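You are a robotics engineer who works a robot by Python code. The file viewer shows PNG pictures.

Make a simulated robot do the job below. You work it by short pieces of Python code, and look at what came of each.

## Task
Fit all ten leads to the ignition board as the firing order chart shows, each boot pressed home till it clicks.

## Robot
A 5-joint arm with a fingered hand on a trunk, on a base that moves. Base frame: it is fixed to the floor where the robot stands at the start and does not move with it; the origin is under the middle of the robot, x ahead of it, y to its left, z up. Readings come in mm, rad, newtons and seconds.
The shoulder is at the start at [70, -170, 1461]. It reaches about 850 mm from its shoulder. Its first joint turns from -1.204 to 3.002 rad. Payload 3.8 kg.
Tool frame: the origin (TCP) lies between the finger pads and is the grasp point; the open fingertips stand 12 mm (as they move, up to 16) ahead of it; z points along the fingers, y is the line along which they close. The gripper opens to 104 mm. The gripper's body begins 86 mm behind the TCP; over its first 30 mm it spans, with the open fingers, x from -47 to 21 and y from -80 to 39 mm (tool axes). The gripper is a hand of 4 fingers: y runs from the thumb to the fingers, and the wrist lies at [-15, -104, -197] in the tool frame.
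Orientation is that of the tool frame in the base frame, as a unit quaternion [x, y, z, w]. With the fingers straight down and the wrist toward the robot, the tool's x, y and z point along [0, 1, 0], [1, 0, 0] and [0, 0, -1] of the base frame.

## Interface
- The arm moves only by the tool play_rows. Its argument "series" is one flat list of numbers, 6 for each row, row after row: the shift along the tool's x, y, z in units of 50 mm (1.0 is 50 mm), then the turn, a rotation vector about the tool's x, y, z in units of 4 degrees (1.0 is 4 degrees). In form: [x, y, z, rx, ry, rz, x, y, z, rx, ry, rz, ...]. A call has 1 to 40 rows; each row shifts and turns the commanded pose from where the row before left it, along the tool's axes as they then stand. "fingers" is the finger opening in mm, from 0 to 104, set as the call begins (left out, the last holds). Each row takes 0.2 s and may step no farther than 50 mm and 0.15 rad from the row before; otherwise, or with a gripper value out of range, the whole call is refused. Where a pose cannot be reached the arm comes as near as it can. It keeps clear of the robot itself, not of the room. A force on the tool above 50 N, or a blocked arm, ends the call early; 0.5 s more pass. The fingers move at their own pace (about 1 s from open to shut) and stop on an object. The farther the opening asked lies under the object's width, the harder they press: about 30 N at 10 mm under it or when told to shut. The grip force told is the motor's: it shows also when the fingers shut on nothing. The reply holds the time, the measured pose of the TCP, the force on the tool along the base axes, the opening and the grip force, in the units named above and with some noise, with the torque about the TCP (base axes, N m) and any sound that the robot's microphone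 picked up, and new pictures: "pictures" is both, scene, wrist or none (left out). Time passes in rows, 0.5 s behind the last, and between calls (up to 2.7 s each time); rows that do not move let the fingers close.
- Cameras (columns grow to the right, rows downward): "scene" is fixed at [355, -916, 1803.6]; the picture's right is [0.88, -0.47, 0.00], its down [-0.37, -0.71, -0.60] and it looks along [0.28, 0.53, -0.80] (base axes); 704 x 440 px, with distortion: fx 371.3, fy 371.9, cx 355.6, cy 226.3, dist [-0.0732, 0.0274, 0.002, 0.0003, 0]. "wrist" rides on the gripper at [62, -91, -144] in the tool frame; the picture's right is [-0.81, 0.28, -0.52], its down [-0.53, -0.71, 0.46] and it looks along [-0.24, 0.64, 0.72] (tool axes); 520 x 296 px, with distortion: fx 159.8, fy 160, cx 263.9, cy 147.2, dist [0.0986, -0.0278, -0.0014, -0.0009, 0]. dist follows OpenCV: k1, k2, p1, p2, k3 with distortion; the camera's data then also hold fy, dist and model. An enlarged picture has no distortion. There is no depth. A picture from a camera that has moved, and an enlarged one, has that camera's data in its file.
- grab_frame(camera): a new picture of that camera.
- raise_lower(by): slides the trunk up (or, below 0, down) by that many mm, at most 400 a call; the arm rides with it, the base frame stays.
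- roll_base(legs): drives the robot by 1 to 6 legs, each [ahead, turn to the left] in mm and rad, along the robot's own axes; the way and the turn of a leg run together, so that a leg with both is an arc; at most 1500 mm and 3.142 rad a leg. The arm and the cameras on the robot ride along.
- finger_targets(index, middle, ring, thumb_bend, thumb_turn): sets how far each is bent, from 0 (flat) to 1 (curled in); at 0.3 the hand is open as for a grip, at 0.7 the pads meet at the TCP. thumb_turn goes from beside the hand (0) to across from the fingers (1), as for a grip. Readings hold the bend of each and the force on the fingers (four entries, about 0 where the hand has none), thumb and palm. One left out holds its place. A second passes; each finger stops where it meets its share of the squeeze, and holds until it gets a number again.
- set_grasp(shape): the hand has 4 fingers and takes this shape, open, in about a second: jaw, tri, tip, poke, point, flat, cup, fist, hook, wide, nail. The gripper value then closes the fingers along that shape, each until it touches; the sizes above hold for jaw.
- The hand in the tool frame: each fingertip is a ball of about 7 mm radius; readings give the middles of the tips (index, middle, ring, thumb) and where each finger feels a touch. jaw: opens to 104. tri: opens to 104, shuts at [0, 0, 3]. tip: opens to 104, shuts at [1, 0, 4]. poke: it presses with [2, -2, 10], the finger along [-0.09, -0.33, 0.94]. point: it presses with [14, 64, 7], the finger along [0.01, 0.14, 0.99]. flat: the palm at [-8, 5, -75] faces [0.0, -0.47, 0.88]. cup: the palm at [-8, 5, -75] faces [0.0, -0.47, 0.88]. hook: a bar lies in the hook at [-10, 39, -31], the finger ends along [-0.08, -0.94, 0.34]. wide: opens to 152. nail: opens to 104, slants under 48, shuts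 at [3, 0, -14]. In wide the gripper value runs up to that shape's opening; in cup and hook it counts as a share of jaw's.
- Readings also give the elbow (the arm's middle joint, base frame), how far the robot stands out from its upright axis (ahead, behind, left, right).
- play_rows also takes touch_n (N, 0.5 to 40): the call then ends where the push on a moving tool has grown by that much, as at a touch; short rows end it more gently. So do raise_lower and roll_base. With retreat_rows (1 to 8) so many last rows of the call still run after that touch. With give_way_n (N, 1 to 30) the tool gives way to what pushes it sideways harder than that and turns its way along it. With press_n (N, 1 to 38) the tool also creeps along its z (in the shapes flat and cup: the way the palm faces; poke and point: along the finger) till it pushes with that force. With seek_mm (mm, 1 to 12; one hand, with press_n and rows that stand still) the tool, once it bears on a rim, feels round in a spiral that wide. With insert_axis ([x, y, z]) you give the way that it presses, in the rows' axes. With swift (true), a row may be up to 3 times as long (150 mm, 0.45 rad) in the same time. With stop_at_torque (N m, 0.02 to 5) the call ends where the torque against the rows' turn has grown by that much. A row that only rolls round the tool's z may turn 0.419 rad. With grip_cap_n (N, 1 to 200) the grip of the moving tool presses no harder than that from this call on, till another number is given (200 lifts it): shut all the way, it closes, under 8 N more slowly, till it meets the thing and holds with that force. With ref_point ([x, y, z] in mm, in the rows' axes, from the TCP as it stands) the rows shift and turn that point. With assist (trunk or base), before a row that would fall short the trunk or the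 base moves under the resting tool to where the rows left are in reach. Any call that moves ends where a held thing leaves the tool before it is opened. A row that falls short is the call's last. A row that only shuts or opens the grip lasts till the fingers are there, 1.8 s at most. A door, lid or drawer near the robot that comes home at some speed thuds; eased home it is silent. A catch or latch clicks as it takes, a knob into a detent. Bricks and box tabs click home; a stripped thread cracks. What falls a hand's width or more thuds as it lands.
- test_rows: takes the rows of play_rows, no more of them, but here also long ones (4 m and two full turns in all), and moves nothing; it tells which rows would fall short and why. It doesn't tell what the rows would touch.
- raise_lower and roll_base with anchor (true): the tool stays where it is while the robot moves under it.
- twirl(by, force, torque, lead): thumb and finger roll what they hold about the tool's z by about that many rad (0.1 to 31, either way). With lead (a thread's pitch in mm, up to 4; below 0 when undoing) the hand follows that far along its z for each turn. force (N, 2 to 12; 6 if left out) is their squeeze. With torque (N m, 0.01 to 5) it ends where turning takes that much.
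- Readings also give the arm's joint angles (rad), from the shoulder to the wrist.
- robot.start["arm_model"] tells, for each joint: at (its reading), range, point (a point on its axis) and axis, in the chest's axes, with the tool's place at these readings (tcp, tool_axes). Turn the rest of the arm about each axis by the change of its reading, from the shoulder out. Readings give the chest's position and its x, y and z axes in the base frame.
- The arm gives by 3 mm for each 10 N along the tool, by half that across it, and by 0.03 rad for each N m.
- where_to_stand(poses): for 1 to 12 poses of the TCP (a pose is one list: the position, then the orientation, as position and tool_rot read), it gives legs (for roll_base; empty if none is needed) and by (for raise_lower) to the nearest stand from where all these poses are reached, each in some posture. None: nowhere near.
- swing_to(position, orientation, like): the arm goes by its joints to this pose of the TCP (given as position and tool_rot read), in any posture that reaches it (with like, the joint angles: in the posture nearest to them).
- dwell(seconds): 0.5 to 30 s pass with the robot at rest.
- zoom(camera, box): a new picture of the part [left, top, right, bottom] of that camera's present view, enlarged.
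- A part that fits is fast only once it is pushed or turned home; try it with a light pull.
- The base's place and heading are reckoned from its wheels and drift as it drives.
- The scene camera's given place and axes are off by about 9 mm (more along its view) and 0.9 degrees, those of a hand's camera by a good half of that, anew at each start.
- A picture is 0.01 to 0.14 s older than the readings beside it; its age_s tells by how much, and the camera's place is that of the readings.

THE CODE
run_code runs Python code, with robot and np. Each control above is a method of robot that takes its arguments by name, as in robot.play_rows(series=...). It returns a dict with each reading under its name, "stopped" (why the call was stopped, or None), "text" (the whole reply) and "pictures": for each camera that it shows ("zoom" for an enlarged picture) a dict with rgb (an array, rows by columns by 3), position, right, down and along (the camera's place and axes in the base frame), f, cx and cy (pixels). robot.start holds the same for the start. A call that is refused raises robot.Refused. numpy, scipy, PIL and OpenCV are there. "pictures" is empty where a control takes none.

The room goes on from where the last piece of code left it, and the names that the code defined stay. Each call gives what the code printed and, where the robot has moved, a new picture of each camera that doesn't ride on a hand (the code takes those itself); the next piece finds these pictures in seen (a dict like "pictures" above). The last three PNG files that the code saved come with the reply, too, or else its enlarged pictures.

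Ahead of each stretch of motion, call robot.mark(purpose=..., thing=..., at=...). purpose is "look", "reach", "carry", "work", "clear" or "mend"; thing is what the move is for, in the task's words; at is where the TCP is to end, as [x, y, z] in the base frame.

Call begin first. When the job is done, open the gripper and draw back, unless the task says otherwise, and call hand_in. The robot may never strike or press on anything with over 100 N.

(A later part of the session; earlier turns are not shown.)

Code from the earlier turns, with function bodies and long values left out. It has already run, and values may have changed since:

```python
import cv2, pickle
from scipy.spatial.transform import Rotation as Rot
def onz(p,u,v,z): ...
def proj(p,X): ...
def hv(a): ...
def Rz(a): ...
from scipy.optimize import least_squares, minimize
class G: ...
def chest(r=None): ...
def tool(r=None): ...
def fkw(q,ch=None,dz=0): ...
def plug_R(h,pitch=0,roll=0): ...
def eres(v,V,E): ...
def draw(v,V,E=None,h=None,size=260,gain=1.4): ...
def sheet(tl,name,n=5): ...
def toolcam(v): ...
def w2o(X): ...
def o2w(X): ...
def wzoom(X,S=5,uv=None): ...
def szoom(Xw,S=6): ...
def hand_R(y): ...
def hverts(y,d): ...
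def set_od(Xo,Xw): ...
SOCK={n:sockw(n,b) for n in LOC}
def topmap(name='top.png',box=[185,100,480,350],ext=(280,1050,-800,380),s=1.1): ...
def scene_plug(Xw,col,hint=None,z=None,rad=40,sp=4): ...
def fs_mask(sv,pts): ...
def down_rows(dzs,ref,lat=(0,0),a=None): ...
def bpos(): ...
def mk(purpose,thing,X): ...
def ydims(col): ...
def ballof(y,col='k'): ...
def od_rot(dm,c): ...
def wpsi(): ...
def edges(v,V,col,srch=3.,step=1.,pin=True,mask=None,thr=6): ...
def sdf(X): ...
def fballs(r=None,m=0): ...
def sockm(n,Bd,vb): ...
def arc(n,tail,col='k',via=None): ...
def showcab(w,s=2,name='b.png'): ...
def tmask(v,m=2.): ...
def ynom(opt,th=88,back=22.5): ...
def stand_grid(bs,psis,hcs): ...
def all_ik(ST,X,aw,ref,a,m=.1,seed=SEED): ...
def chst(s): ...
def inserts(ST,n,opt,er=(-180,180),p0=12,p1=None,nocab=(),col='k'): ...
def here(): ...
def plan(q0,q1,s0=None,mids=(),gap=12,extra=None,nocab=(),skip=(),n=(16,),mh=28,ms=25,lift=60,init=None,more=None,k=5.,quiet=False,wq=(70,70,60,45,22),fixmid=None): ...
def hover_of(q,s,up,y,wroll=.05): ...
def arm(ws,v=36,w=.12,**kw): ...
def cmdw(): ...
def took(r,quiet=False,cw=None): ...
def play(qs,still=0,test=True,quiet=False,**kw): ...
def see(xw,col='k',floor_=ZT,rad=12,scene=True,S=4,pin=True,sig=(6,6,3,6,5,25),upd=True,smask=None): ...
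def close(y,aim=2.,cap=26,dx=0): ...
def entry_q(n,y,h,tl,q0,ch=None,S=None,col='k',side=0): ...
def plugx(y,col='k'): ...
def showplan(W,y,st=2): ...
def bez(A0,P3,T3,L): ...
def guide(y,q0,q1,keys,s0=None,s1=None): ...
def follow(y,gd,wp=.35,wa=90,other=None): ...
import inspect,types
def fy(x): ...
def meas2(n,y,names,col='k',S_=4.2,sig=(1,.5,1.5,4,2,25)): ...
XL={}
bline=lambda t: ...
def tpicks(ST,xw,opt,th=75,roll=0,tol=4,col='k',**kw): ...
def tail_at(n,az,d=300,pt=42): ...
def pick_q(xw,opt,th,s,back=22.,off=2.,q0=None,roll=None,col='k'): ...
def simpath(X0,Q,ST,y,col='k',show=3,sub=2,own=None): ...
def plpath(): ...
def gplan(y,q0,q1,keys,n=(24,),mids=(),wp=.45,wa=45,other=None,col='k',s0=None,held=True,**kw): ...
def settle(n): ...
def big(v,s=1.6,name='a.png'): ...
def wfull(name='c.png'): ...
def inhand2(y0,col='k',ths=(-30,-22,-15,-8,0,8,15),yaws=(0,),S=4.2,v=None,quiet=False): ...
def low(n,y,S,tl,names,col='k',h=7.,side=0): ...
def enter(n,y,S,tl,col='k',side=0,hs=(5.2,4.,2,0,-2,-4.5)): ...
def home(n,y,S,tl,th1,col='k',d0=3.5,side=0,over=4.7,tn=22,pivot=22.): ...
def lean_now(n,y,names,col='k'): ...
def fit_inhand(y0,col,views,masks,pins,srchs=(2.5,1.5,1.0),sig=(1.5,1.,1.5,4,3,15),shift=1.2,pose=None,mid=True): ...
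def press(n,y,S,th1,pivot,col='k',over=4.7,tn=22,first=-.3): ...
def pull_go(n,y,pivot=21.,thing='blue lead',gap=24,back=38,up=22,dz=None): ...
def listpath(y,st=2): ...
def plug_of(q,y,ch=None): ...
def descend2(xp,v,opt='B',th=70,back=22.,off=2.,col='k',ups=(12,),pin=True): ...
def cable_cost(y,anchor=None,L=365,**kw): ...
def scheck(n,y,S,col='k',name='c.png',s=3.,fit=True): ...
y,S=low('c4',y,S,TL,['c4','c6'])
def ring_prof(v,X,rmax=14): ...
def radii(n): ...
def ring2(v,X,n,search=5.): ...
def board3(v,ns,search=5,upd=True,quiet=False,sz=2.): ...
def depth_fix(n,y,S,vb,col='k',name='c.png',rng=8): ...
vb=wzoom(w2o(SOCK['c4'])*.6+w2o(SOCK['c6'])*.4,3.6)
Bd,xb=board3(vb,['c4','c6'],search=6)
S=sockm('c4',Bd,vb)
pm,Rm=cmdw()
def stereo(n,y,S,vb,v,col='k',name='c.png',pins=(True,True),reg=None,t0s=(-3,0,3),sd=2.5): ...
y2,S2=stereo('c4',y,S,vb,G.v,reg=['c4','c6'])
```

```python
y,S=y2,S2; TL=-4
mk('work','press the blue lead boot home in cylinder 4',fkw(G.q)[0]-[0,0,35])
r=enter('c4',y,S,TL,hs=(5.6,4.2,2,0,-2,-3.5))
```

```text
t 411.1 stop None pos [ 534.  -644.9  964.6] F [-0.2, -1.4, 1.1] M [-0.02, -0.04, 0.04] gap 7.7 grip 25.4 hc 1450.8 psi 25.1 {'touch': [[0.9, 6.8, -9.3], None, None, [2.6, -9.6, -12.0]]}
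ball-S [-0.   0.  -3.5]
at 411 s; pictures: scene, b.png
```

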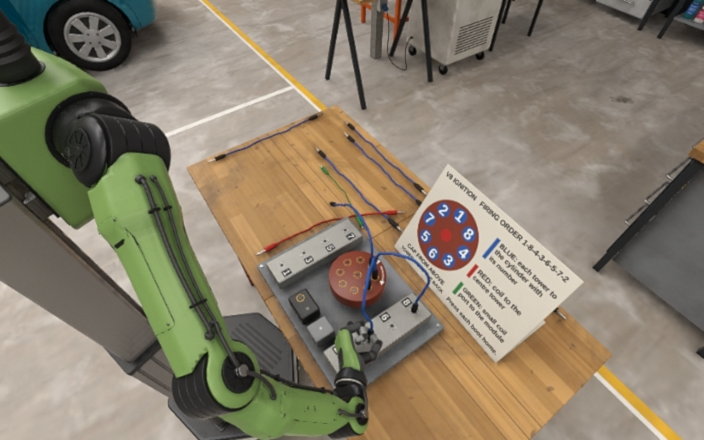

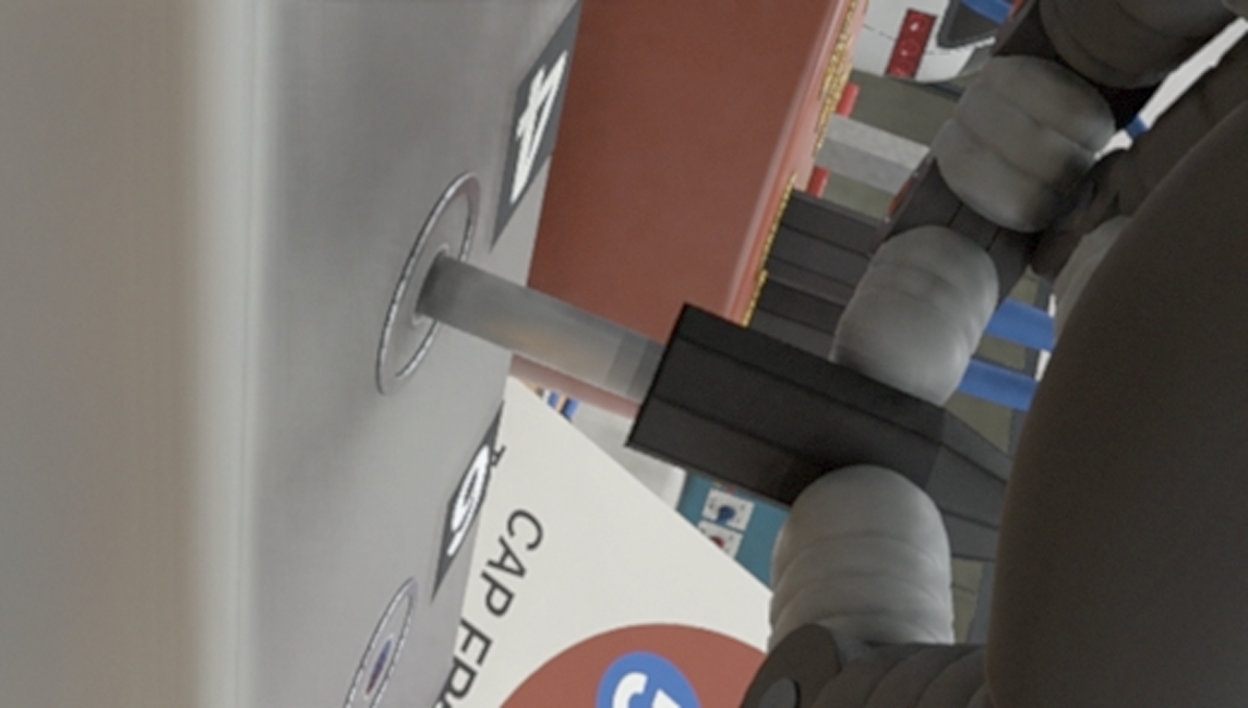

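```python
y,r=press('c4',y,S,-70,22.3,first=.8)
if r.get('heard')=='snap' and not r['stopped']: pull_go('c4',y,22.3)
G.cab['4']=arc('T4','c4'); showcab(szoom(np.array([590,-540,1020]),3.5),1.6,'a.png')
```

```text
clear ((15.8, 'idx2', 'bankR', 10), (103.8, 'idx2', '4', 0))
t 414.0 stop stopped in row 12: the force on the tool changed by as much as was asked; the commanded pose now lies on the row's line, as far along as the tool got pos [ 529.8 -648.   949.2] F [-1.4, -1.3, 6.1] M [0.0, 0.09, 0.01] gap 8.1 grip 25.8 hc 1451.3 psi 25.1 {'touch': [[2.4, 6.5, -10.8], None, None, [-1.2, -9.0, -11.9]], 'stopped in row 12': "the force on the tool changed by as much as was asked; the commanded pose now lies on the row's line, as far along as the tool got"}
front-S [ 1.9 -0.3  6.1]
at 414 s; pictures: scene, b.png, a.png
```

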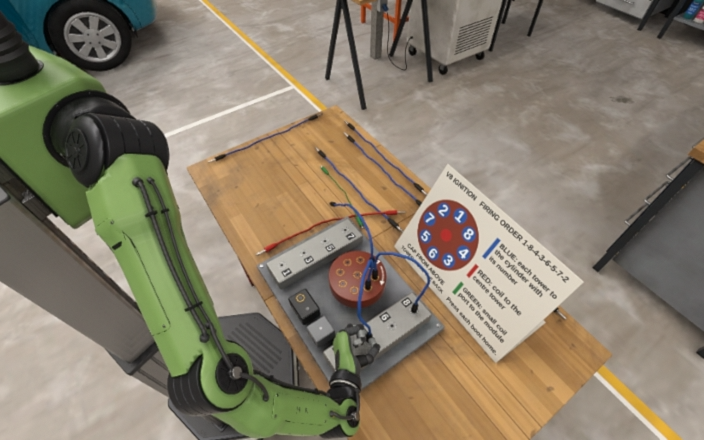

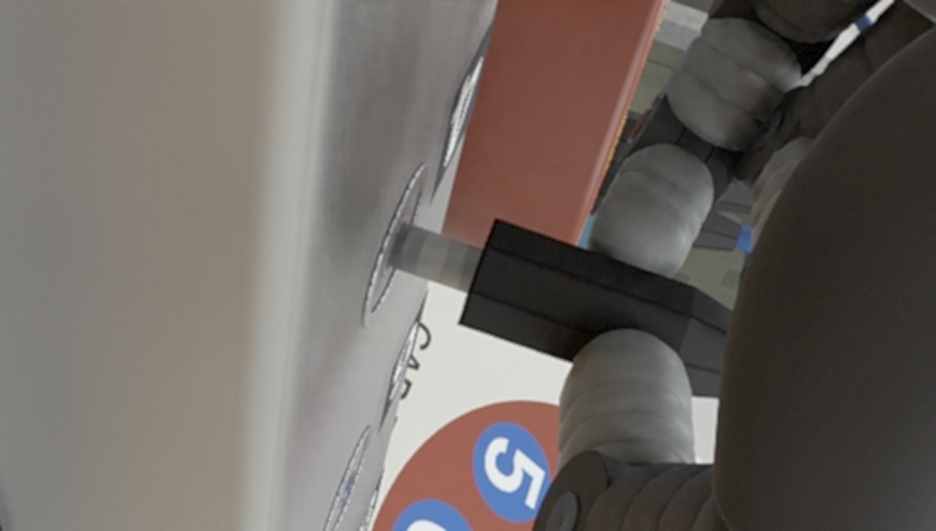

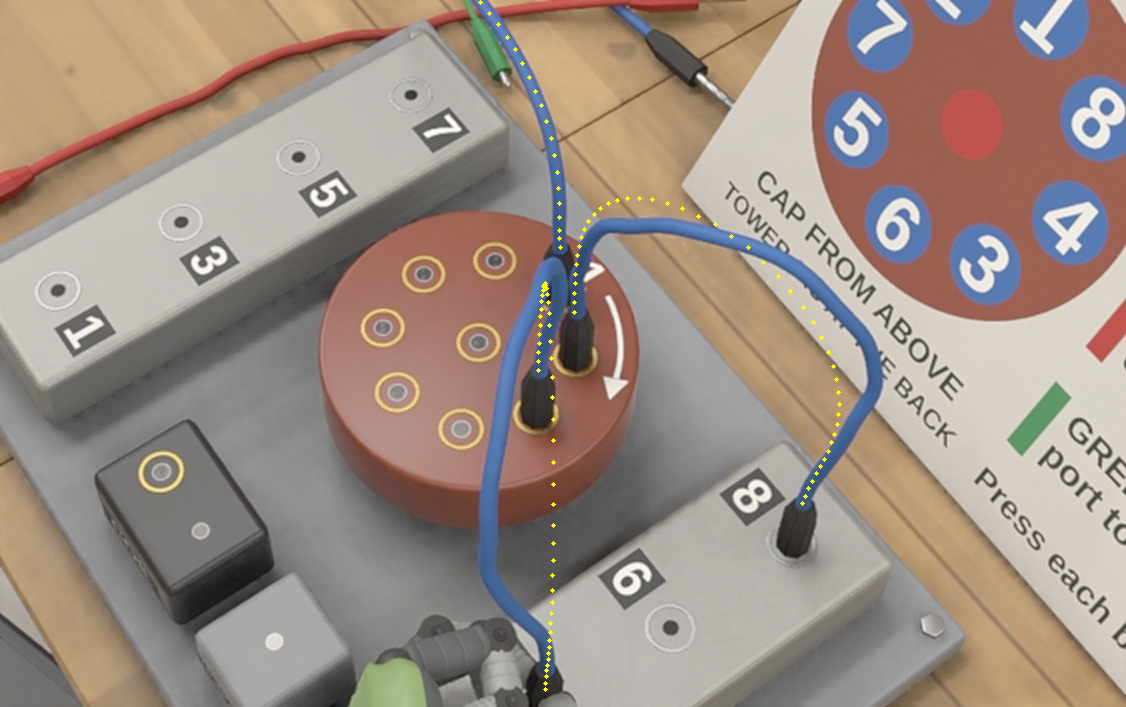

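```python
def press_gw(n,y,H,pivot=21.,lat=(0,0),gw=1.5,tn=24,step=2.2):
    a=hand_R(y)[:,0]; ref=y[:3]-pivot*a; m=int(np.ceil(H/step)); qs=down_rows(list(np.linspace(0,H,m+1)[1:]),ref,lat=lat)
    r=play(qs,touch_n=tn,give_way_n=gw,test=False); print(r['text'].split('\n')[0][:300]); p,R=tool(); G.v=wzoom(p+R@(y[:3]-a*2),4.2); big(G.v,1.8,'b.png'); return r
p0=cmdw()[0]; r=press_gw('c4',y,15.5,lat=(-1.,-.6)); print(cmdw()[0]-p0)
```

```text
t 416.1 stop None pos [ 531.6 -647.9  936.3] F [-4.3, -0.7, 14.5] M [0.0, 0.21, -0.02] gap 8.1 grip 26.4 hc 1450.3 psi 25.1 {'touch': [[1.2, 6.8, -11.0], None, None, [-1.8, -8.1, -12.4]], 'heard': 'snap'}
time_s: 416.1
[  0.    -3.04 -14.77]
at 416 s; pictures: scene, b.png
```

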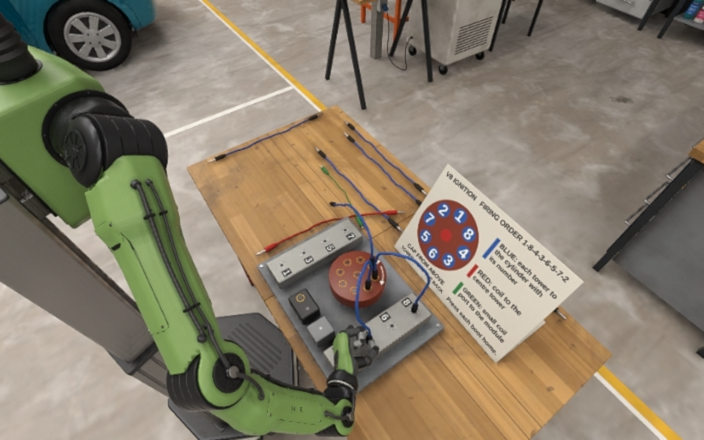

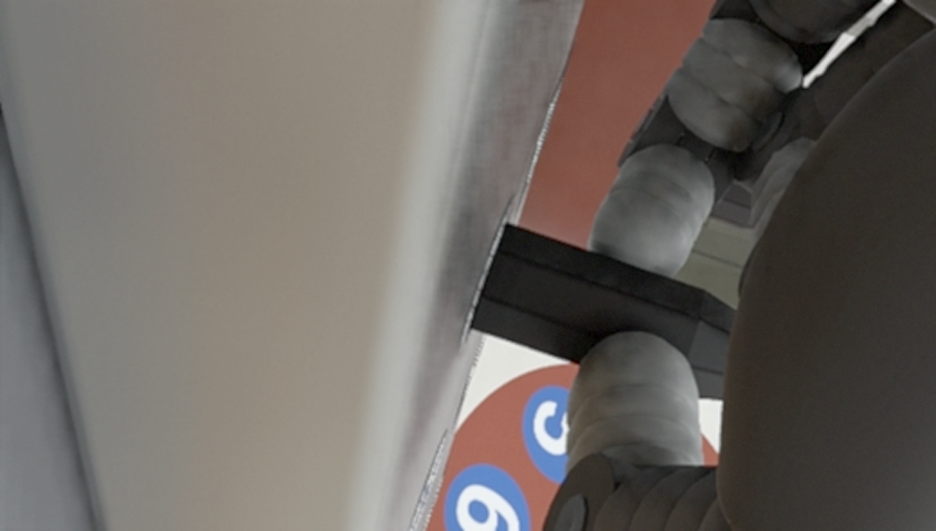

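```python
pull_go('c4',y,20.)
showcab(szoom(np.array([590,-540,1020]),3.5),1.6,'b.png'); topmap('a.png',box=[170,95,480,350],ext=(230,1050,-800,380))
```

```text
t 417.1 stop None pos [ 532.3 -649.2  938.9] F [-3.3, 4.0, -4.7] M [0.0, -0.07, -0.02] gap 7.4 grip 26.3 hc 1452.0 psi 25.1 {'mean force': [-3.08, 3.39, -4.79], 'touch': [[4.4, 6.6, -10.8], None, None, [0.5, -8.3, -12.8]]}
((10.9, 'idx0', 'boot c4', 0), (14.6, 'th0', '4', 0))
t 420.7 stop None pos [ 495.1 -657.3  969.4] F [0.0, -0.3, -0.6] M [0.04, -0.02, -0.04] gap 23.6 grip 0.2 hc 1452.1 psi 25.1
at 421 s; pictures: scene, b.png, a.png
```

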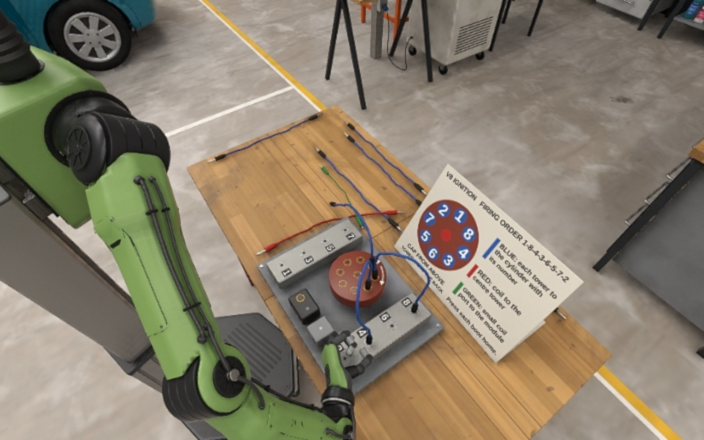

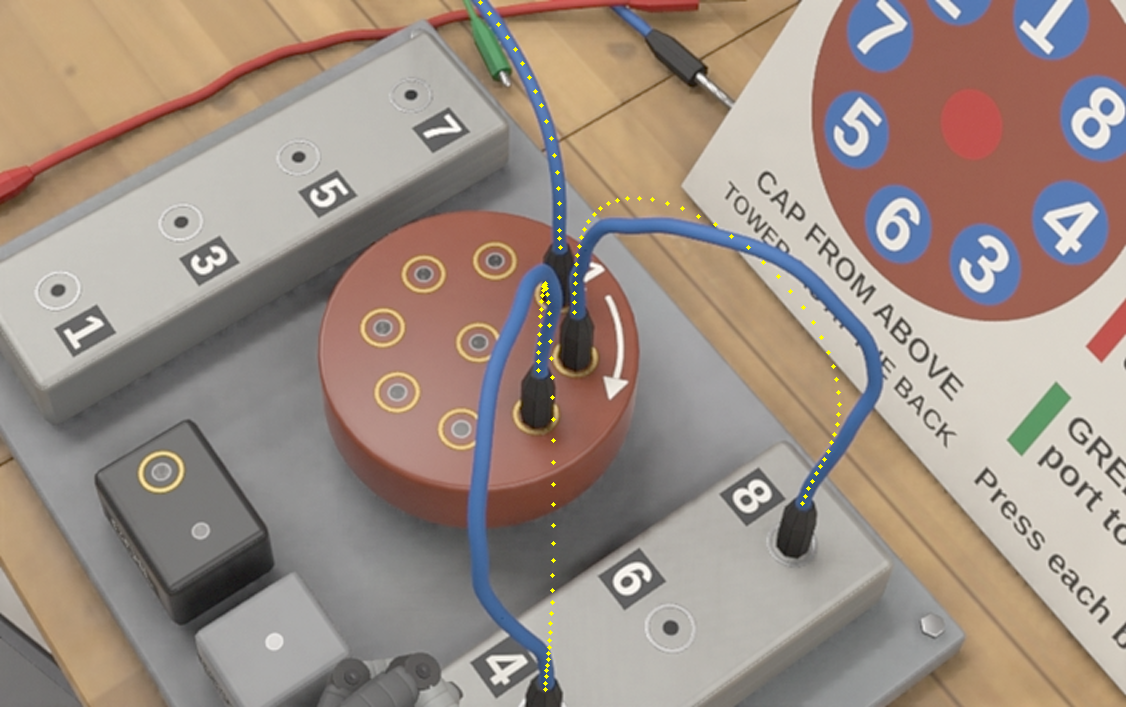

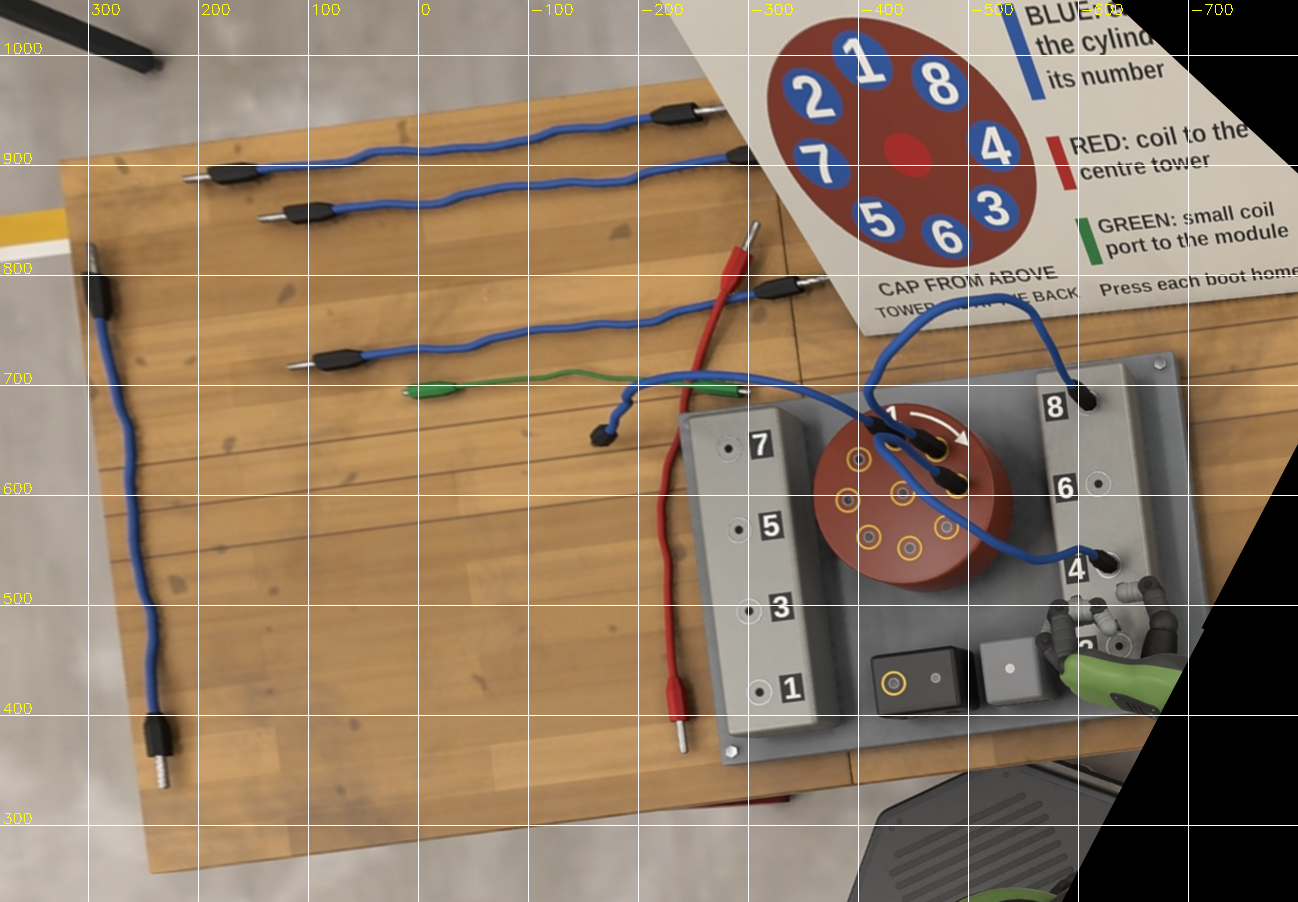

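```python
def bend(C,d,t0=.3,t1=.75):
    t=np.linspace(0,1,len(C)); w=np.interp(t,[0,.08,t0,t1,.92,1],[0,0,.25,1,.3,0]); return C+w[:,None]*np.asarray(d,float)
G.cab['4']=bend(arc('T4','c4'),28*hv(149)); G.cab['8']=bend(arc('T8','c8'),18*hv(-20))
showcab(szoom(np.array([590,-540,1020]),3.5),1.6,'b.png')
XL['B1n']=scene_plug((385,235),'k',hint=186); XL['Rn']=scene_plug((415,-236),'r',hint=186)
ST=stand_grid([bpos()],np.arange(40,131,5.),[1452,1400,1350])
for n in ('B1n','Rn'):
  for opt in 'BA':
    x=XL[n].copy(); x[2]+=3; o=tpicks(ST,x,opt,th=72,roll=3,tol=9)
    for s,a in o: print(n,opt,s[2:].round(),a['q'].round(2),a['roll'],a['hard'][0],a['soft'][0])
```

```text
scene plug [362.84 231.88 867.28 185.95   0.17   1.85] 1.12 (128, 0.31)
scene plug [ 394.76 -239.59  867.28  186.      1.27   -1.99] 1.36 (128, 0.29)
B1n B [ 115. 1350.] [-0.68  1.1   1.55  0.01  1.51] 11 -1.7 231.7
B1n B [ 120. 1400.] [-0.65  0.96  1.35  0.13  1.42] 10 -1.4 256.6
B1n B [ 120. 1350.] [-0.88  1.3   1.54  0.02  1.82] -1 5.0 319.2
B1n B [ 125. 1452.] [-0.56  0.81  1.08  0.29  1.32] 11 -1.7 291.2
B1n B [ 125. 1400.] [-0.78  1.06  1.35  0.11  1.62] 2 3.9 308.2
B1n B [ 130. 1452.] [-0.66  0.87  1.09  0.27  1.48] 4 2.5 323.9
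B1n B [ 130. 1400.] [-0.91  1.13  1.32  0.14  1.81] -5 2.9 358.1
at 421 s; pictures: b.png
```

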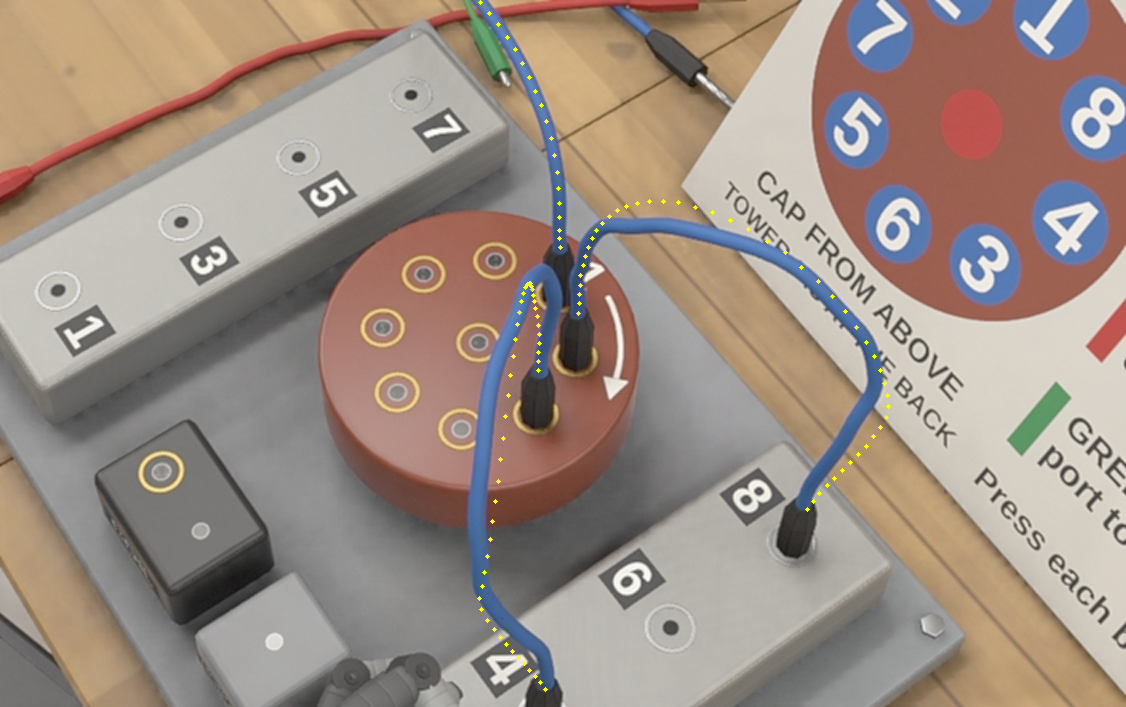

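```python
XL['Rf']=scene_plug((805,-287),'r',hint=-25); XL['Gl']=scene_plug((695,-10),'g',hint=93); XL['Gr']=scene_plug((695,-275),'g',hint=-93)
XL['B7r']=np.array([948,-250,867.3,-84,0,0]); XL['B6r']=np.array([910,-315,867.3,-84,0,0]); XL['B5r']=np.array([792,-345,867.3,-80,0,0]); XL['B8r']=np.array([1027,-794,867.3,-82,0,0]); XL['B8l']=np.array([968,-359,867.3,98,0,0])
ts=np.arange(-600,601,100); ST=stand_grid([bline(t) for t in ts],np.arange(-70,141,5.),[1450,1350,1250,1170]); TT=np.repeat(ts,len(ST)//len(ts)); FE={}
for n in ('B1n','B1f','Rn','Rf','B6','B6r','B7','B7r','B8r','B8l'):
  for opt in 'BA':
    x=XL[n].copy(); x[2]+=3; yy=ynom(opt,76); up=plug_R(x[3],0); H=all_ik(ST,x[:3],up[:,0],yy[:3],hand_R(yy)[:,0],m=.12); o=[]
    for t,s,L_ in zip(TT,ST,H):
        for q,Rw in L_:
            ro=np.degrees(np.arctan2(-Rw[:,2]@up[:,1],-Rw[:,2]@up[:,2]))
            if abs(ro)<30 and q[2]>.4: o.append((t,s[2],s[3],ro,q))
    FE[n,opt]=o; txt=[]
    for t in ts:
        oo=[a for a in o if a[0]==t]
        if oo: b=min(oo,key=lambda a:max(abs(a[3])-5,0)+abs(a[1]-40)/40+(1450-a[2])/200); txt.append('%d:%d/%d r%d'%(t,b[1],b[2],b[3]))
    print(n,opt,' '.join(txt))
```

```text
scene plug [ 821.39 -297.94  867.29  -26.19   -2.61   -0.44] 1.36 (129, 0.28)
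scene plug [694.09   3.7  865.67  96.32   0.8    1.64] 1.14 (70, 0.03)
scene plug [ 694.72 -293.4   865.68  -95.58    1.56    2.79] 1.33 (73, 0.18)
B1n B -300:140/1170 r9 -200:120/1170 r4 -100:130/1350 r3 0:130/1450 r3 100:120/1450 r2 200:110/1450 r3 300:105/1450 r0 400:60/1250 r-1 500:35/1170 r7 600:100/1450 r20
B1n A 100:70/1450 r18 200:65/1450 r22 300:55/1450 r28 400:50/1450 r24 500:40/1450 r23 600:35/1450 r16
B1f B 200:95/1170 r-2 300:80/1250 r-2 400:75/1350 r-1 500:65/1350 r-1 600:55/1350 r-3
B1f A 100:115/1250 r-7 200:95/1250 r-3 300:70/1170 r7 400:65/1170 r-4 500:55/1170 r7 600:65/1250 r3
Rn B -600:135/1350 r2 -500:135/1450 r1 -400:125/1450 r0 -300:115/1450 r0 -200:105/1450 r4 -100:65/1250 r6 0:15/1450 r-23 100:0/1450 r-22 200:-15/1450 r-20 300:5/1170 r12 400:-40/1350 r-15 500:-45/1250 r-20
Rn A -400:70/1450 r23 -300:70/1450 r19 -200:60/1450 r28 -100:55/1450 r24 0:45/1450 r23 100:40/1450 r16 200:35/1450 r9 300:35/1450 r-2 400:25/1450 r-3 500:15/1450 r-1 600:10/1450 r-2
Rf B -200:65/1350 r-11 -100:65/1350 r0 0:55/1350 r-3 100:50/1350 r-1 200:45/1350 r-2 300:40/1250 r0 400:40/1170 r0
Rf A -600:70/1170 r-8 -500:55/1250 r-4 -400:40/1250 r0 -300:25/1250 r2 -200:90/1450 r-5 -100:85/1450 r-2 0:80/1450 r-5 100:65/1350 r4 200:45/1250 r3 300:40/1170 r-5
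B6 B -200:95/1170 r13 -100:75/1170 r10 0:55/1170 r3 100:40/1250 r3 200:100/1350 r2 300:90/1350 r2 400:80/1350 r7 500:65/1250 r2 600:60/1170 r4
B6 A 
B6r B 
B6r A -500:105/1170 r-18 -400:90/1250 r-7 -300:75/1250 r-2 -200:70/1350 r-2 -100:55/1350 r4 0:45/1350 r0 100:30/1250 r8 200:15/1170 r-1 300:45/1170 r-16
B7 B -100:100/1170 r22 0:75/1170 r14 100:55/1170 r9 200:40/1170 r14 300:90/1350 r14 400:90/1250 r-1 500:75/1250 r7 600:65/1170 r8
B7 A 
B7r B 
B7r A -300:95/1250 r-19 -200:75/1250 r-4 -100:60/1170 r-5 0:50/1170 r8 100:40/1250 r-4 200:30/1250 r-15 300:65/1250 r-23
B8r B 
B8r A -600:55/1170 r7 -500:45/1250 r-1 -400:30/1170 r-10 -300:70/1250 r-20 -200:60/1170 r-26
B8l B -600:90/1170 r20 -500:65/1170 r9 -400:50/1170 r13 -300:30/1170 r15 -200:80/1250 r7 -100:85/1250 r5 0:65/1170 r4
B8l A
at 421 s; pictures: 1036_zoom.png, 1037_zoom.png, 1038_zoom.png
```

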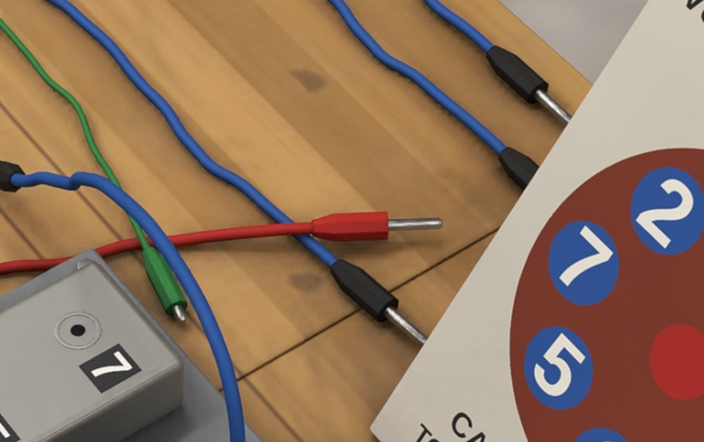

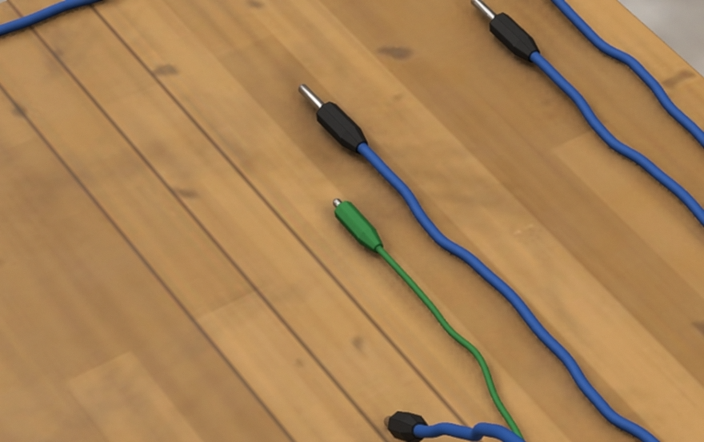

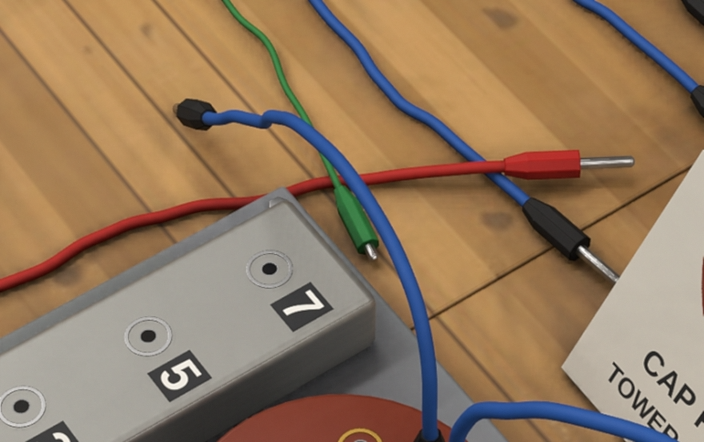

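```python
for t in (100,200):
  for hc in (1452,1380):
    ST=stand_grid([bline(t)],np.arange(-20,51,10.),[hc]); print('t',t,'hc',hc)
    for n in 'T2 C T7 T5 T3 T6 c1 c3 c5 c7 c2 coil mod'.split():
        IN=inserts(ST,n,'B',p0=18,p1=22,nocab=('1',),er=(-60,70)); print('  ',n,' '.join('%d:e%d/%d/%d'%(s[2],b['e'],b['hard'][0],min(b['soft'][0],99)) for s,I in zip(ST,IN) for b in I))
big(robot.zoom(camera='scene',box=[150,220,330,400])['pictures']['zoom'],1.8,'a.png')
print([k_ for k_ in sdf(np.zeros((1,3)))]); print(G.last['text'])
```

```text
t 100 hc 1452
   T2 -20:e-54/9/48 -10:e-48/9/44 0:e-40/9/40 10:e-29/9/33 20:e-9/9/23 30:e13/-2/-22 40:e27/-11/-28 50:e35/-15/-27
   C -20:e-56/8/33 -10:e-49/9/30 0:e-40/9/24 10:e-25/9/13 20:e-2/-2/3 30:e17/-6/-12 40:e28/-11/-26 50:e33/-11/-27
   T7 -10:e-48/9/70 0:e-40/9/64 10:e-26/9/56 20:e-4/9/46 30:e17/9/-7 40:e31/9/-44 50:e40/9/-32
   T5 -20:e-57/9/77 -10:e-49/9/75 0:e-39/9/69 10:e-22/9/57 20:e2/9/45 30:e21/9/3 40:e33/9/-26 50:e40/2/-33
   T3 -20:e-58/9/17 -10:e-50/9/21 0:e-39/9/25 10:e-19/9/28 20:e4/9/16 30:e18/9/-12 40:e27/9/-22
   T6 -20:e-58/9/52 -10:e-49/9/56 0:e-38/9/58 10:e-18/9/48 20:e5/9/35 30:e22/9/1 40:e32/9/-22 50:e37/9/-32
   c1 0:e-43/12/99 10:e-27/12/99 20:e-9/12/99 30:e11/12/99
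   c3 0:e-41/12/99 10:e-28/12/99 20:e-11/12/99 30:e9/12/99 40:e28/-3/87 50:e41/-5/57
   c5 0:e-39/-2/99 10:e-29/-2/99 20:e-15/-4/99 30:e4/-3/99 40:e25/-5/57 50:e39/-9/10
   c7 0:e-37/-4/99 10:e-30/-5/99 20:e-19/-5/99 30:e-3/9/99 40:e18/-18/22 50:e34/-33/-29
   c2 -10:e-48/12/33 0:e-28/12/45 10:e-11/12/51 20:e-1/12/53
   coil -10:e-48/12/99 0:e-32/12/99 10:e-12/13/99 20:e7/13/99 30:e21/13/99
   mod -20:e-59/12/99 -10:e-46/12/99 0:e-26/12/92 10:e-6/12/82 20:e8/12/76 30:e17/12/74 40:e22/12/71
t 100 hc 1380
   T2 -10:e-48/9/44 0:e-41/9/40 10:e-26/9/30 20:e9/0/-19 30:e32/-14/-23 40:e45/-11/-45 50:e52/-11/-32
   C -20:e-56/8/33 -10:e-49/9/30 0:e-40/9/23 10:e-14/5/5 20:e18/-7/-18 30:e36/-11/-23 40:e46/-14/-19 50:e50/-12/-32
   T7 -10:e-48/9/70 0:e-39/9/64 10:e-21/9/52 20:e17/9/-13 30:e38/9/-33 40:e51/9/-38 50:e58/5/-38
   T5 -10:e-49/9/75 0:e-38/9/68 10:e-8/9/47 20:e25/9/-11 30:e43/0/-39 40:e53/-13/-20
   T3 -20:e-58/9/17 -10:e-50/9/21 0:e-36/9/27 10:e0/9/18 20:e23/9/-21 30:e37/8/-31 40:e45/4/-27
   T6 -20:e-57/9/52 -10:e-49/9/56 0:e-35/9/57 10:e1/9/35 20:e27/9/-16 30:e42/9/-38 40:e51/2/-33
   c1 10:e-25/12/99 20:e10/12/99
   c3 10:e-27/12/99 20:e1/12/99 30:e33/-5/60
   c5 0:e-40/-1/99 10:e-28/-2/99 20:e-9/-4/99 30:e24/-5/45 40:e47/-29/-23 50:e61/-33/-33
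   c7 0:e-37/-4/99 10:e-30/-5/99 20:e-17/-5/99 30:e10/-5/35 40:e37/-33/-37 50:e52/-33/-37
   c2 -10:e-40/12/40 0:e-11/12/52 10:e6/12/53 20:e16/12/51 30:e19/12/50
   coil -10:e-48/12/99 0:e-22/13/99 10:e11/13/99
   mod -20:e-59/12/99 -10:e-40/12/99 0:e-7/12/81 10:e15/12/73 20:e28/12/66
t 200 hc 1452
   T2 -20:e-57/9/49 -10:e-52/9/46 0:e-44/9/41 10:e-29/9/31 20:e-8/8/22 30:e8/0/0 40:e15/-3/-20
   C -20:e-59/6/34 -10:e-53/9/31 0:e-43/9/24 10:e-24/9/12 20:e-4/-1/4 30:e8/-6/1
   T7 -20:e-57/9/74 -10:e-51/9/71 0:e-41/9/64 10:e-24/9/54 20:e-2/9/46 30:e13/9/13 40:e21/9/-10
   T5 -20:e-59/9/77 -10:e-51/9/75 0:e-39/9/68 10:e-18/9/54 20:e3/9/46 30:e15/9/26 40:e21/9/10
   T3 -10:e-54/9/20 0:e-41/9/25 10:e-20/9/29 20:e-2/9/25 30:e6/9/16
   T6 -20:e-60/9/52 -10:e-52/9/55 0:e-38/9/57 10:e-16/9/47 20:e2/9/37 30:e13/9/27
   c1 -10:e-49/12/99 0:e-34/12/99 10:e-14/12/99 20:e6/12/99 30:e21/12/99
   c3 -10:e-49/12/99 0:e-38/12/99 10:e-21/12/99 20:e0/12/99 30:e18/12/99 40:e30/-5/85 50:e38/-5/66
   c5 -10:e-48/12/99 0:e-39/-1/99 10:e-27/-2/99 20:e-9/-3/99 30:e12/-5/99 40:e26/-4/57 50:e35/-5/29
   c7 -10:e-47/12/99 0:e-40/0/99 10:e-31/-5/99 20:e-17/-5/99 30:e2/3/76 40:e19/-21/22 50:e28/-33/-8
   c2 -10:e-54/12/29 0:e-37/12/40 10:e-24/12/46
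   coil -20:e-59/12/99 -10:e-46/12/99 0:e-26/13/99 10:e-6/13/99 20:e8/13/99 30:e17/13/99 40:e22/13/99
   mod -10:e-47/12/99 0:e-27/12/92 10:e-11/12/84 20:e-1/12/80
t 200 hc 1380
   T2 -20:e-57/9/49 -10:e-52/9/46 0:e-44/9/41 10:e-20/9/25 20:e9/0/-7 30:e24/-9/-40 40:e31/-13/-26
   C -20:e-59/6/34 -10:e-53/9/31 0:e-41/9/23 10:e-9/1/4 20:e13/-7/-2 30:e24/-11/-20
   T7 -20:e-57/9/74 -10:e-51/9/71 0:e-40/9/63 10:e-9/9/48 20:e16/9/-1 30:e30/9/-42 40:e37/9/-34
   T5 -20:e-59/9/77 -10:e-51/9/75 0:e-35/9/63 10:e0/9/46 20:e21/9/7 30:e33/9/-23 40:e38/8/-30
   T3 -10:e-54/9/20 0:e-35/9/28 10:e-3/9/25 20:e14/9/0 30:e22/9/-13
   T6 -10:e-52/9/55 0:e-30/9/53 10:e2/9/37 20:e20/9/8 30:e29/9/-12
   c1 -10:e-49/12/99 0:e-27/12/99 10:e8/12/99
   c3 -10:e-50/12/99 0:e-36/12/99 10:e-8/12/99 20:e22/6/98 30:e40/-5/55
   c5 -10:e-48/12/99 0:e-39/-1/99 10:e-23/-2/99 20:e9/-5/99 30:e31/-5/33 40:e45/-25/-9 50:e53/-33/-33
   c7 -10:e-46/12/99 0:e-40/0/99 10:e-31/-5/99 20:e-9/-3/99 30:e19/-23/13 40:e36/-33/-33 50:e45/-33/-32
   c2 -10:e-48/12/36 0:e-23/12/47 10:e-10/12/51
   coil -20:e-59/12/99 -10:e-40/12/99 0:e-7/13/99 10:e15/13/99 20:e28/13/94
   mod -10:e-39/12/96 0:e-10/12/83 10:e6/12/77 20:e15/12/74
['table', 'plate', 'bankL', 'bankR', 'coil', 'mod', 'cap', 'chart', 'boot T1', 'boot c8', 'boot T8', 'boot T4', 'boot c4']
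time_s: 420.7
position: [495.1, -657.3, 969.4]
tool_rot: [-0.1, 0.801, 0.111, 0.58]
wrist_force: [0.0, -0.3, -0.6]
moment: [0.04, -0.02, -0.04]
finger_gap: 23.6
finger_force: 0.2
shape: nail
bend: [0.71, 0.93, 0.95, 0.5, 1.0]
finger forces: [0.1, 0.0, 0.0, 0.0, 0.0, 0.1]
fingertips: [[2.2, 19.1, -13.7], [-8.0, -3.5, -47.8], [-24.9, -7.4, -54.7], [2.2, -20.1, -15.0]]
joint angles: [-0.749, 0.869, 0.0, 0.922, 0.0, 1.363, -0.723]
elbow: [227.9, -705.1, 1269.0]
joints allow a turn about the tool's z of: [0.0, 0.0]
trunk travel left (down, up): [-903.0, 37.0]
robot x, y, heading: [100.8, -297.7, 0.438]
stands out: [272.0, 272.0, 309.0, 641.0]
chest position: [97.5, -294.6, 1452.1]
chest axes: [[0.9056, 0.4241, 0.0001], [-0.4241, 0.9056, 0.0003], [0.0, -0.0003, 1.0]]
at 421 s; pictures: a.png
```

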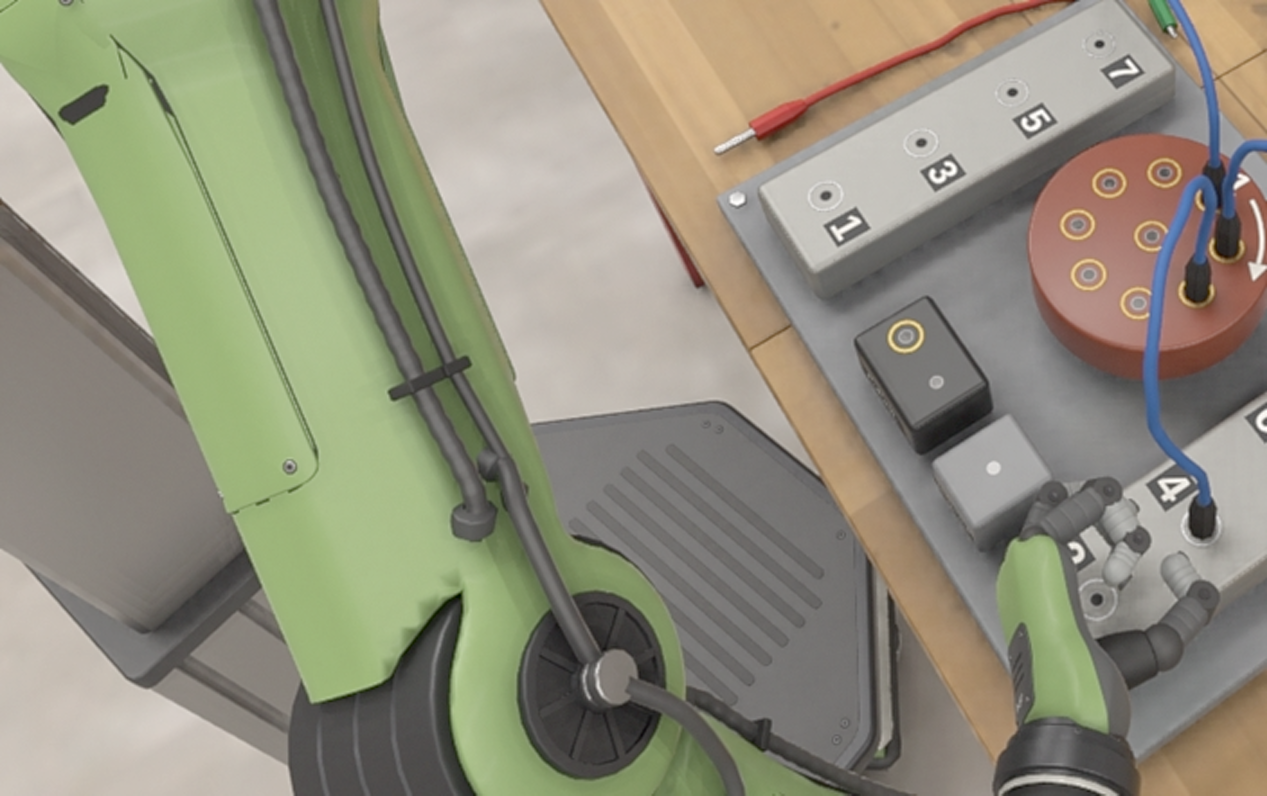

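```python
x=XL['B1n'].copy(); x[2]+=3
for t in (100,130):
    for s,a in tpicks(stand_grid([bline(t)],np.arange(100,130,2.),[1452,1420]),x,'B',th=72,roll=3,tol=3): print(t,s.round(),a['q'].round(2),a['roll'],a['hard'][0])
```

```text
100 [  91. -191.  116. 1420.] [-0.8   0.92  1.5   0.08  1.37] 4 2.5
100 [  91. -191.  118. 1420.] [-0.84  0.96  1.5   0.06  1.45] 1 4.6
100 [  91. -191.  120. 1452.] [-0.76  0.83  1.35  0.17  1.33] 4 2.8
100 [  91. -191.  122. 1452.] [-0.8   0.86  1.35  0.15  1.39] 1 4.6
130 [  87. -161.  114. 1420.] [-0.84  0.92  1.55  0.06  1.35] 3 3.4
130 [  87. -161.  116. 1452.] [-0.76  0.8   1.39  0.17  1.24] 6 1.5
130 [  87. -161.  116. 1420.] [-0.88  0.96  1.56  0.04  1.43] 0 5.5
130 [  87. -161.  118. 1452.] [-0.8   0.82  1.4   0.15  1.3 ] 3 3.4
130 [  87. -161.  120. 1452.] [-0.84  0.85  1.41  0.13  1.36] 0 5.2
at 421 s; pictures: none, as the robot has not moved
```

```python
def arc_to(b,pw,back=False):
    """turn on the spot, then one arc that ends at b with heading pw"""
    d=np.asarray(b,float)-bpos(); a=np.degrees(np.arctan2(d[1],d[0])); L=np.linalg.norm(d)
    if back: a=(a+360)%360-180; L=-L
    dl=2*((pw-a+180)%360-180); t1=(pw-dl-wpsi()+180)%360-180; h=np.radians(dl/2); La=L*(h/np.sin(h) if abs(h)>1e-3 else 1); c0=chest()[0]; k_=.986*G.gain
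    legs=([[0.,float(np.radians(t1)/k_)]] if abs(t1)>.8 else [])+[[float(La),float(np.radians(dl)/k_)]]; print('legs',legs)
    r=took(robot.roll_base(legs=legs)); od_rot(-t1*.24,c0); od_rot(-dl*.24,(c0+chest()[0])/2); print(here().round(1)); return r
def arc_mids(b,pw,hc,back=False):
    b0=bpos(); d=np.asarray(b,float)-b0; a=np.degrees(np.arctan2(d[1],d[0]))
    if back: a=(a+360)%360-180
    dl=2*((pw-a+180)%360-180); return [np.r_[b0,pw-dl,hc],np.r_[b,pw,hc]]
s0=here(); mids=arc_mids(bline(110),119.5,s0[3]); s1=mids[-1]; print(mids)
qg,yg,ro=pick_q(XL['B1n'],'B',72,s1); qh=hover_of(qg,s1,32,yg); print(qg,ro)
W=plan(G.q,qh,mids=mids,n=(10,10),gap=27,lift=120,ms=35,mh=35); listpath(yg,3)
```

```text
[array([ 102.21, -288.45,   73.42, 1452.1 ]), array([  90.03, -180.88,  119.5 , 1452.1 ])]
[-0.76  0.81  1.35  0.17  1.3 ] 4.056393877457909
cost 4935 hard 44 th0 @1 soft 32 wrist @10 top 1156 len 517
[  25. 1452.] [ 488. -652.  949.  105.   86.] [-0.75  0.87  0.92  1.36 -0.72] e 15
[  25. 1452.] [ 446. -623.  998.   86.   82.] [-0.91  0.96  1.07  1.52 -0.81] e 27
[  25. 1452.] [ 427. -590. 1056.  137.   68.] [-1.02  1.14  1.21  1.67 -0.57] e 35
[  25. 1452.] [ 434. -566. 1129. -179.   31.] [-1.03  1.45  1.3   1.77  0.16] e 52
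[  30. 1452.] [ 463. -530. 1157. -165.   15.] [-1.03  1.58  1.33  1.78  0.46] e 66
[  37. 1452.] [ 490. -482. 1157. -158.   15.] [-1.03  1.58  1.33  1.78  0.46] e 74
[  44. 1452.] [ 512. -432. 1157. -150.   15.] [-1.03  1.58  1.33  1.78  0.46] e 81
[  52. 1452.] [ 526. -379. 1157. -143.   15.] [-1.03  1.58  1.33  1.78  0.46] e 88
[  59. 1452.] [ 535. -325. 1157. -136.   15.] [-1.03  1.58  1.33  1.78  0.46] e 95
[  66. 1452.] [ 536. -270. 1157. -129.   15.] [-1.03  1.58  1.33  1.78  0.46] e 103
[  73. 1452.] [ 530. -216. 1157. -122.   15.] [-1.03  1.58  1.33  1.78  0.46] e 110
[  81. 1452.] [ 515. -145. 1157. -114.   15.] [-1.03  1.58  1.33  1.78  0.46] e 117
[  88. 1452.] [ 494.  -77. 1157. -107.   15.] [-1.03  1.58  1.33  1.78  0.46] e 124
[  95. 1452.] [ 466.  -11. 1157. -100.   15.] [-1.03  1.58  1.33  1.78  0.46] e 132
[ 103. 1452.] [ 433.   51. 1157.  -92.   15.] [-1.03  1.58  1.33  1.78  0.46] e 139
[ 110. 1452.] [ 394.  109. 1157.  -85.   15.] [-1.03  1.58  1.33  1.78  0.46] e 146
[ 117. 1452.] [ 350.  161. 1157.  -78.   15.] [-1.03  1.58  1.33  1.78  0.46] e 154
[ 120. 1452.] [ 342.  184. 1099.  -88.   23.] [-1.01  1.42  1.3   1.59  0.37] e 138
[ 120. 1452.] [ 354.  194. 1017. -105.   21.] [-0.97  1.23  1.3   1.21  0.48] e 112
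[ 120. 1452.] [ 362.  212.  943. -137.    4.] [-0.94  1.08  1.38  0.62  1.02] e -144
at 421 s; pictures: none, as the robot has not moved
```

```python
mk('reach','blue lead for tower 2',w2o(fkw(qg,chst(s1))[0]))
arm(list(W[0]),fingers=27,w=.125); arc_to(s1[:2],s1[2])
s1=here(); qg,yg,ro=pick_q(XL['B1n'],'B',72,s1); qh=hover_of(qg,s1,36,yg); print(qg,ro)
W=plan(G.q,qh,n=(10,),gap=27,lift=0); arm(list(W[0]),w=.125)
xp,v=see(XL['B1n'],rad=24,S=3.4); big(v,2.4,'b.png'); print(here())
```

```text
t 424.3 stop None pos [ 456.2 -549.9 1154.4] F [0.1, -0.3, 0.1] M [0.04, -0.01, -0.01] gap 26.1 grip 0.1 hc 1451.6 psi 25.1 
legs [[0.0, 0.8490467526393006], [110.90860996955301, 0.7957242850105183]]
t 429.1 stop None pos [ 317.7  188.7 1153.9] F [-0.1, 0.7, 0.4] M [0.02, 0.0, 0.0] gap 26.1 grip 0.1 hc 1451.2 psi 119.1 
[  95.4 -179.4  117.9 1451.2]
[-0.74  0.79  1.37  0.17  1.25] 6.167583990119964
cost 2482 hard 55 th1 @9 soft 64 elbow @1 top 1155 len 277
t 433.2 stop None pos [378.2 233.1 888.1] F [0.6, 0.9, -0.3] M [0.03, 0.02, 0.0] gap 26.1 grip 0.2 hc 1449.9 psi 119.1 
fit [346.9  232.26 868.94 189.12  -0.99  -2.64] sd [0.1 0.1 0.2 0.3 0.4 2.6] shift [] [146] 0.17
fit [346.99 232.06 869.33 189.67  -1.94   0.53] sd [0.1 0.1 0.2 0.2 0.3 1.1] shift [ 0.34 -0.63 -0.5 ] [145, 143] 0.14
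moved [-0.8  0.9  2.1  2.5 -2.1 -1.3]
[  93.99 -177.93  117.75 1449.9 ]
at 433 s; pictures: scene, a.png, b.png
```

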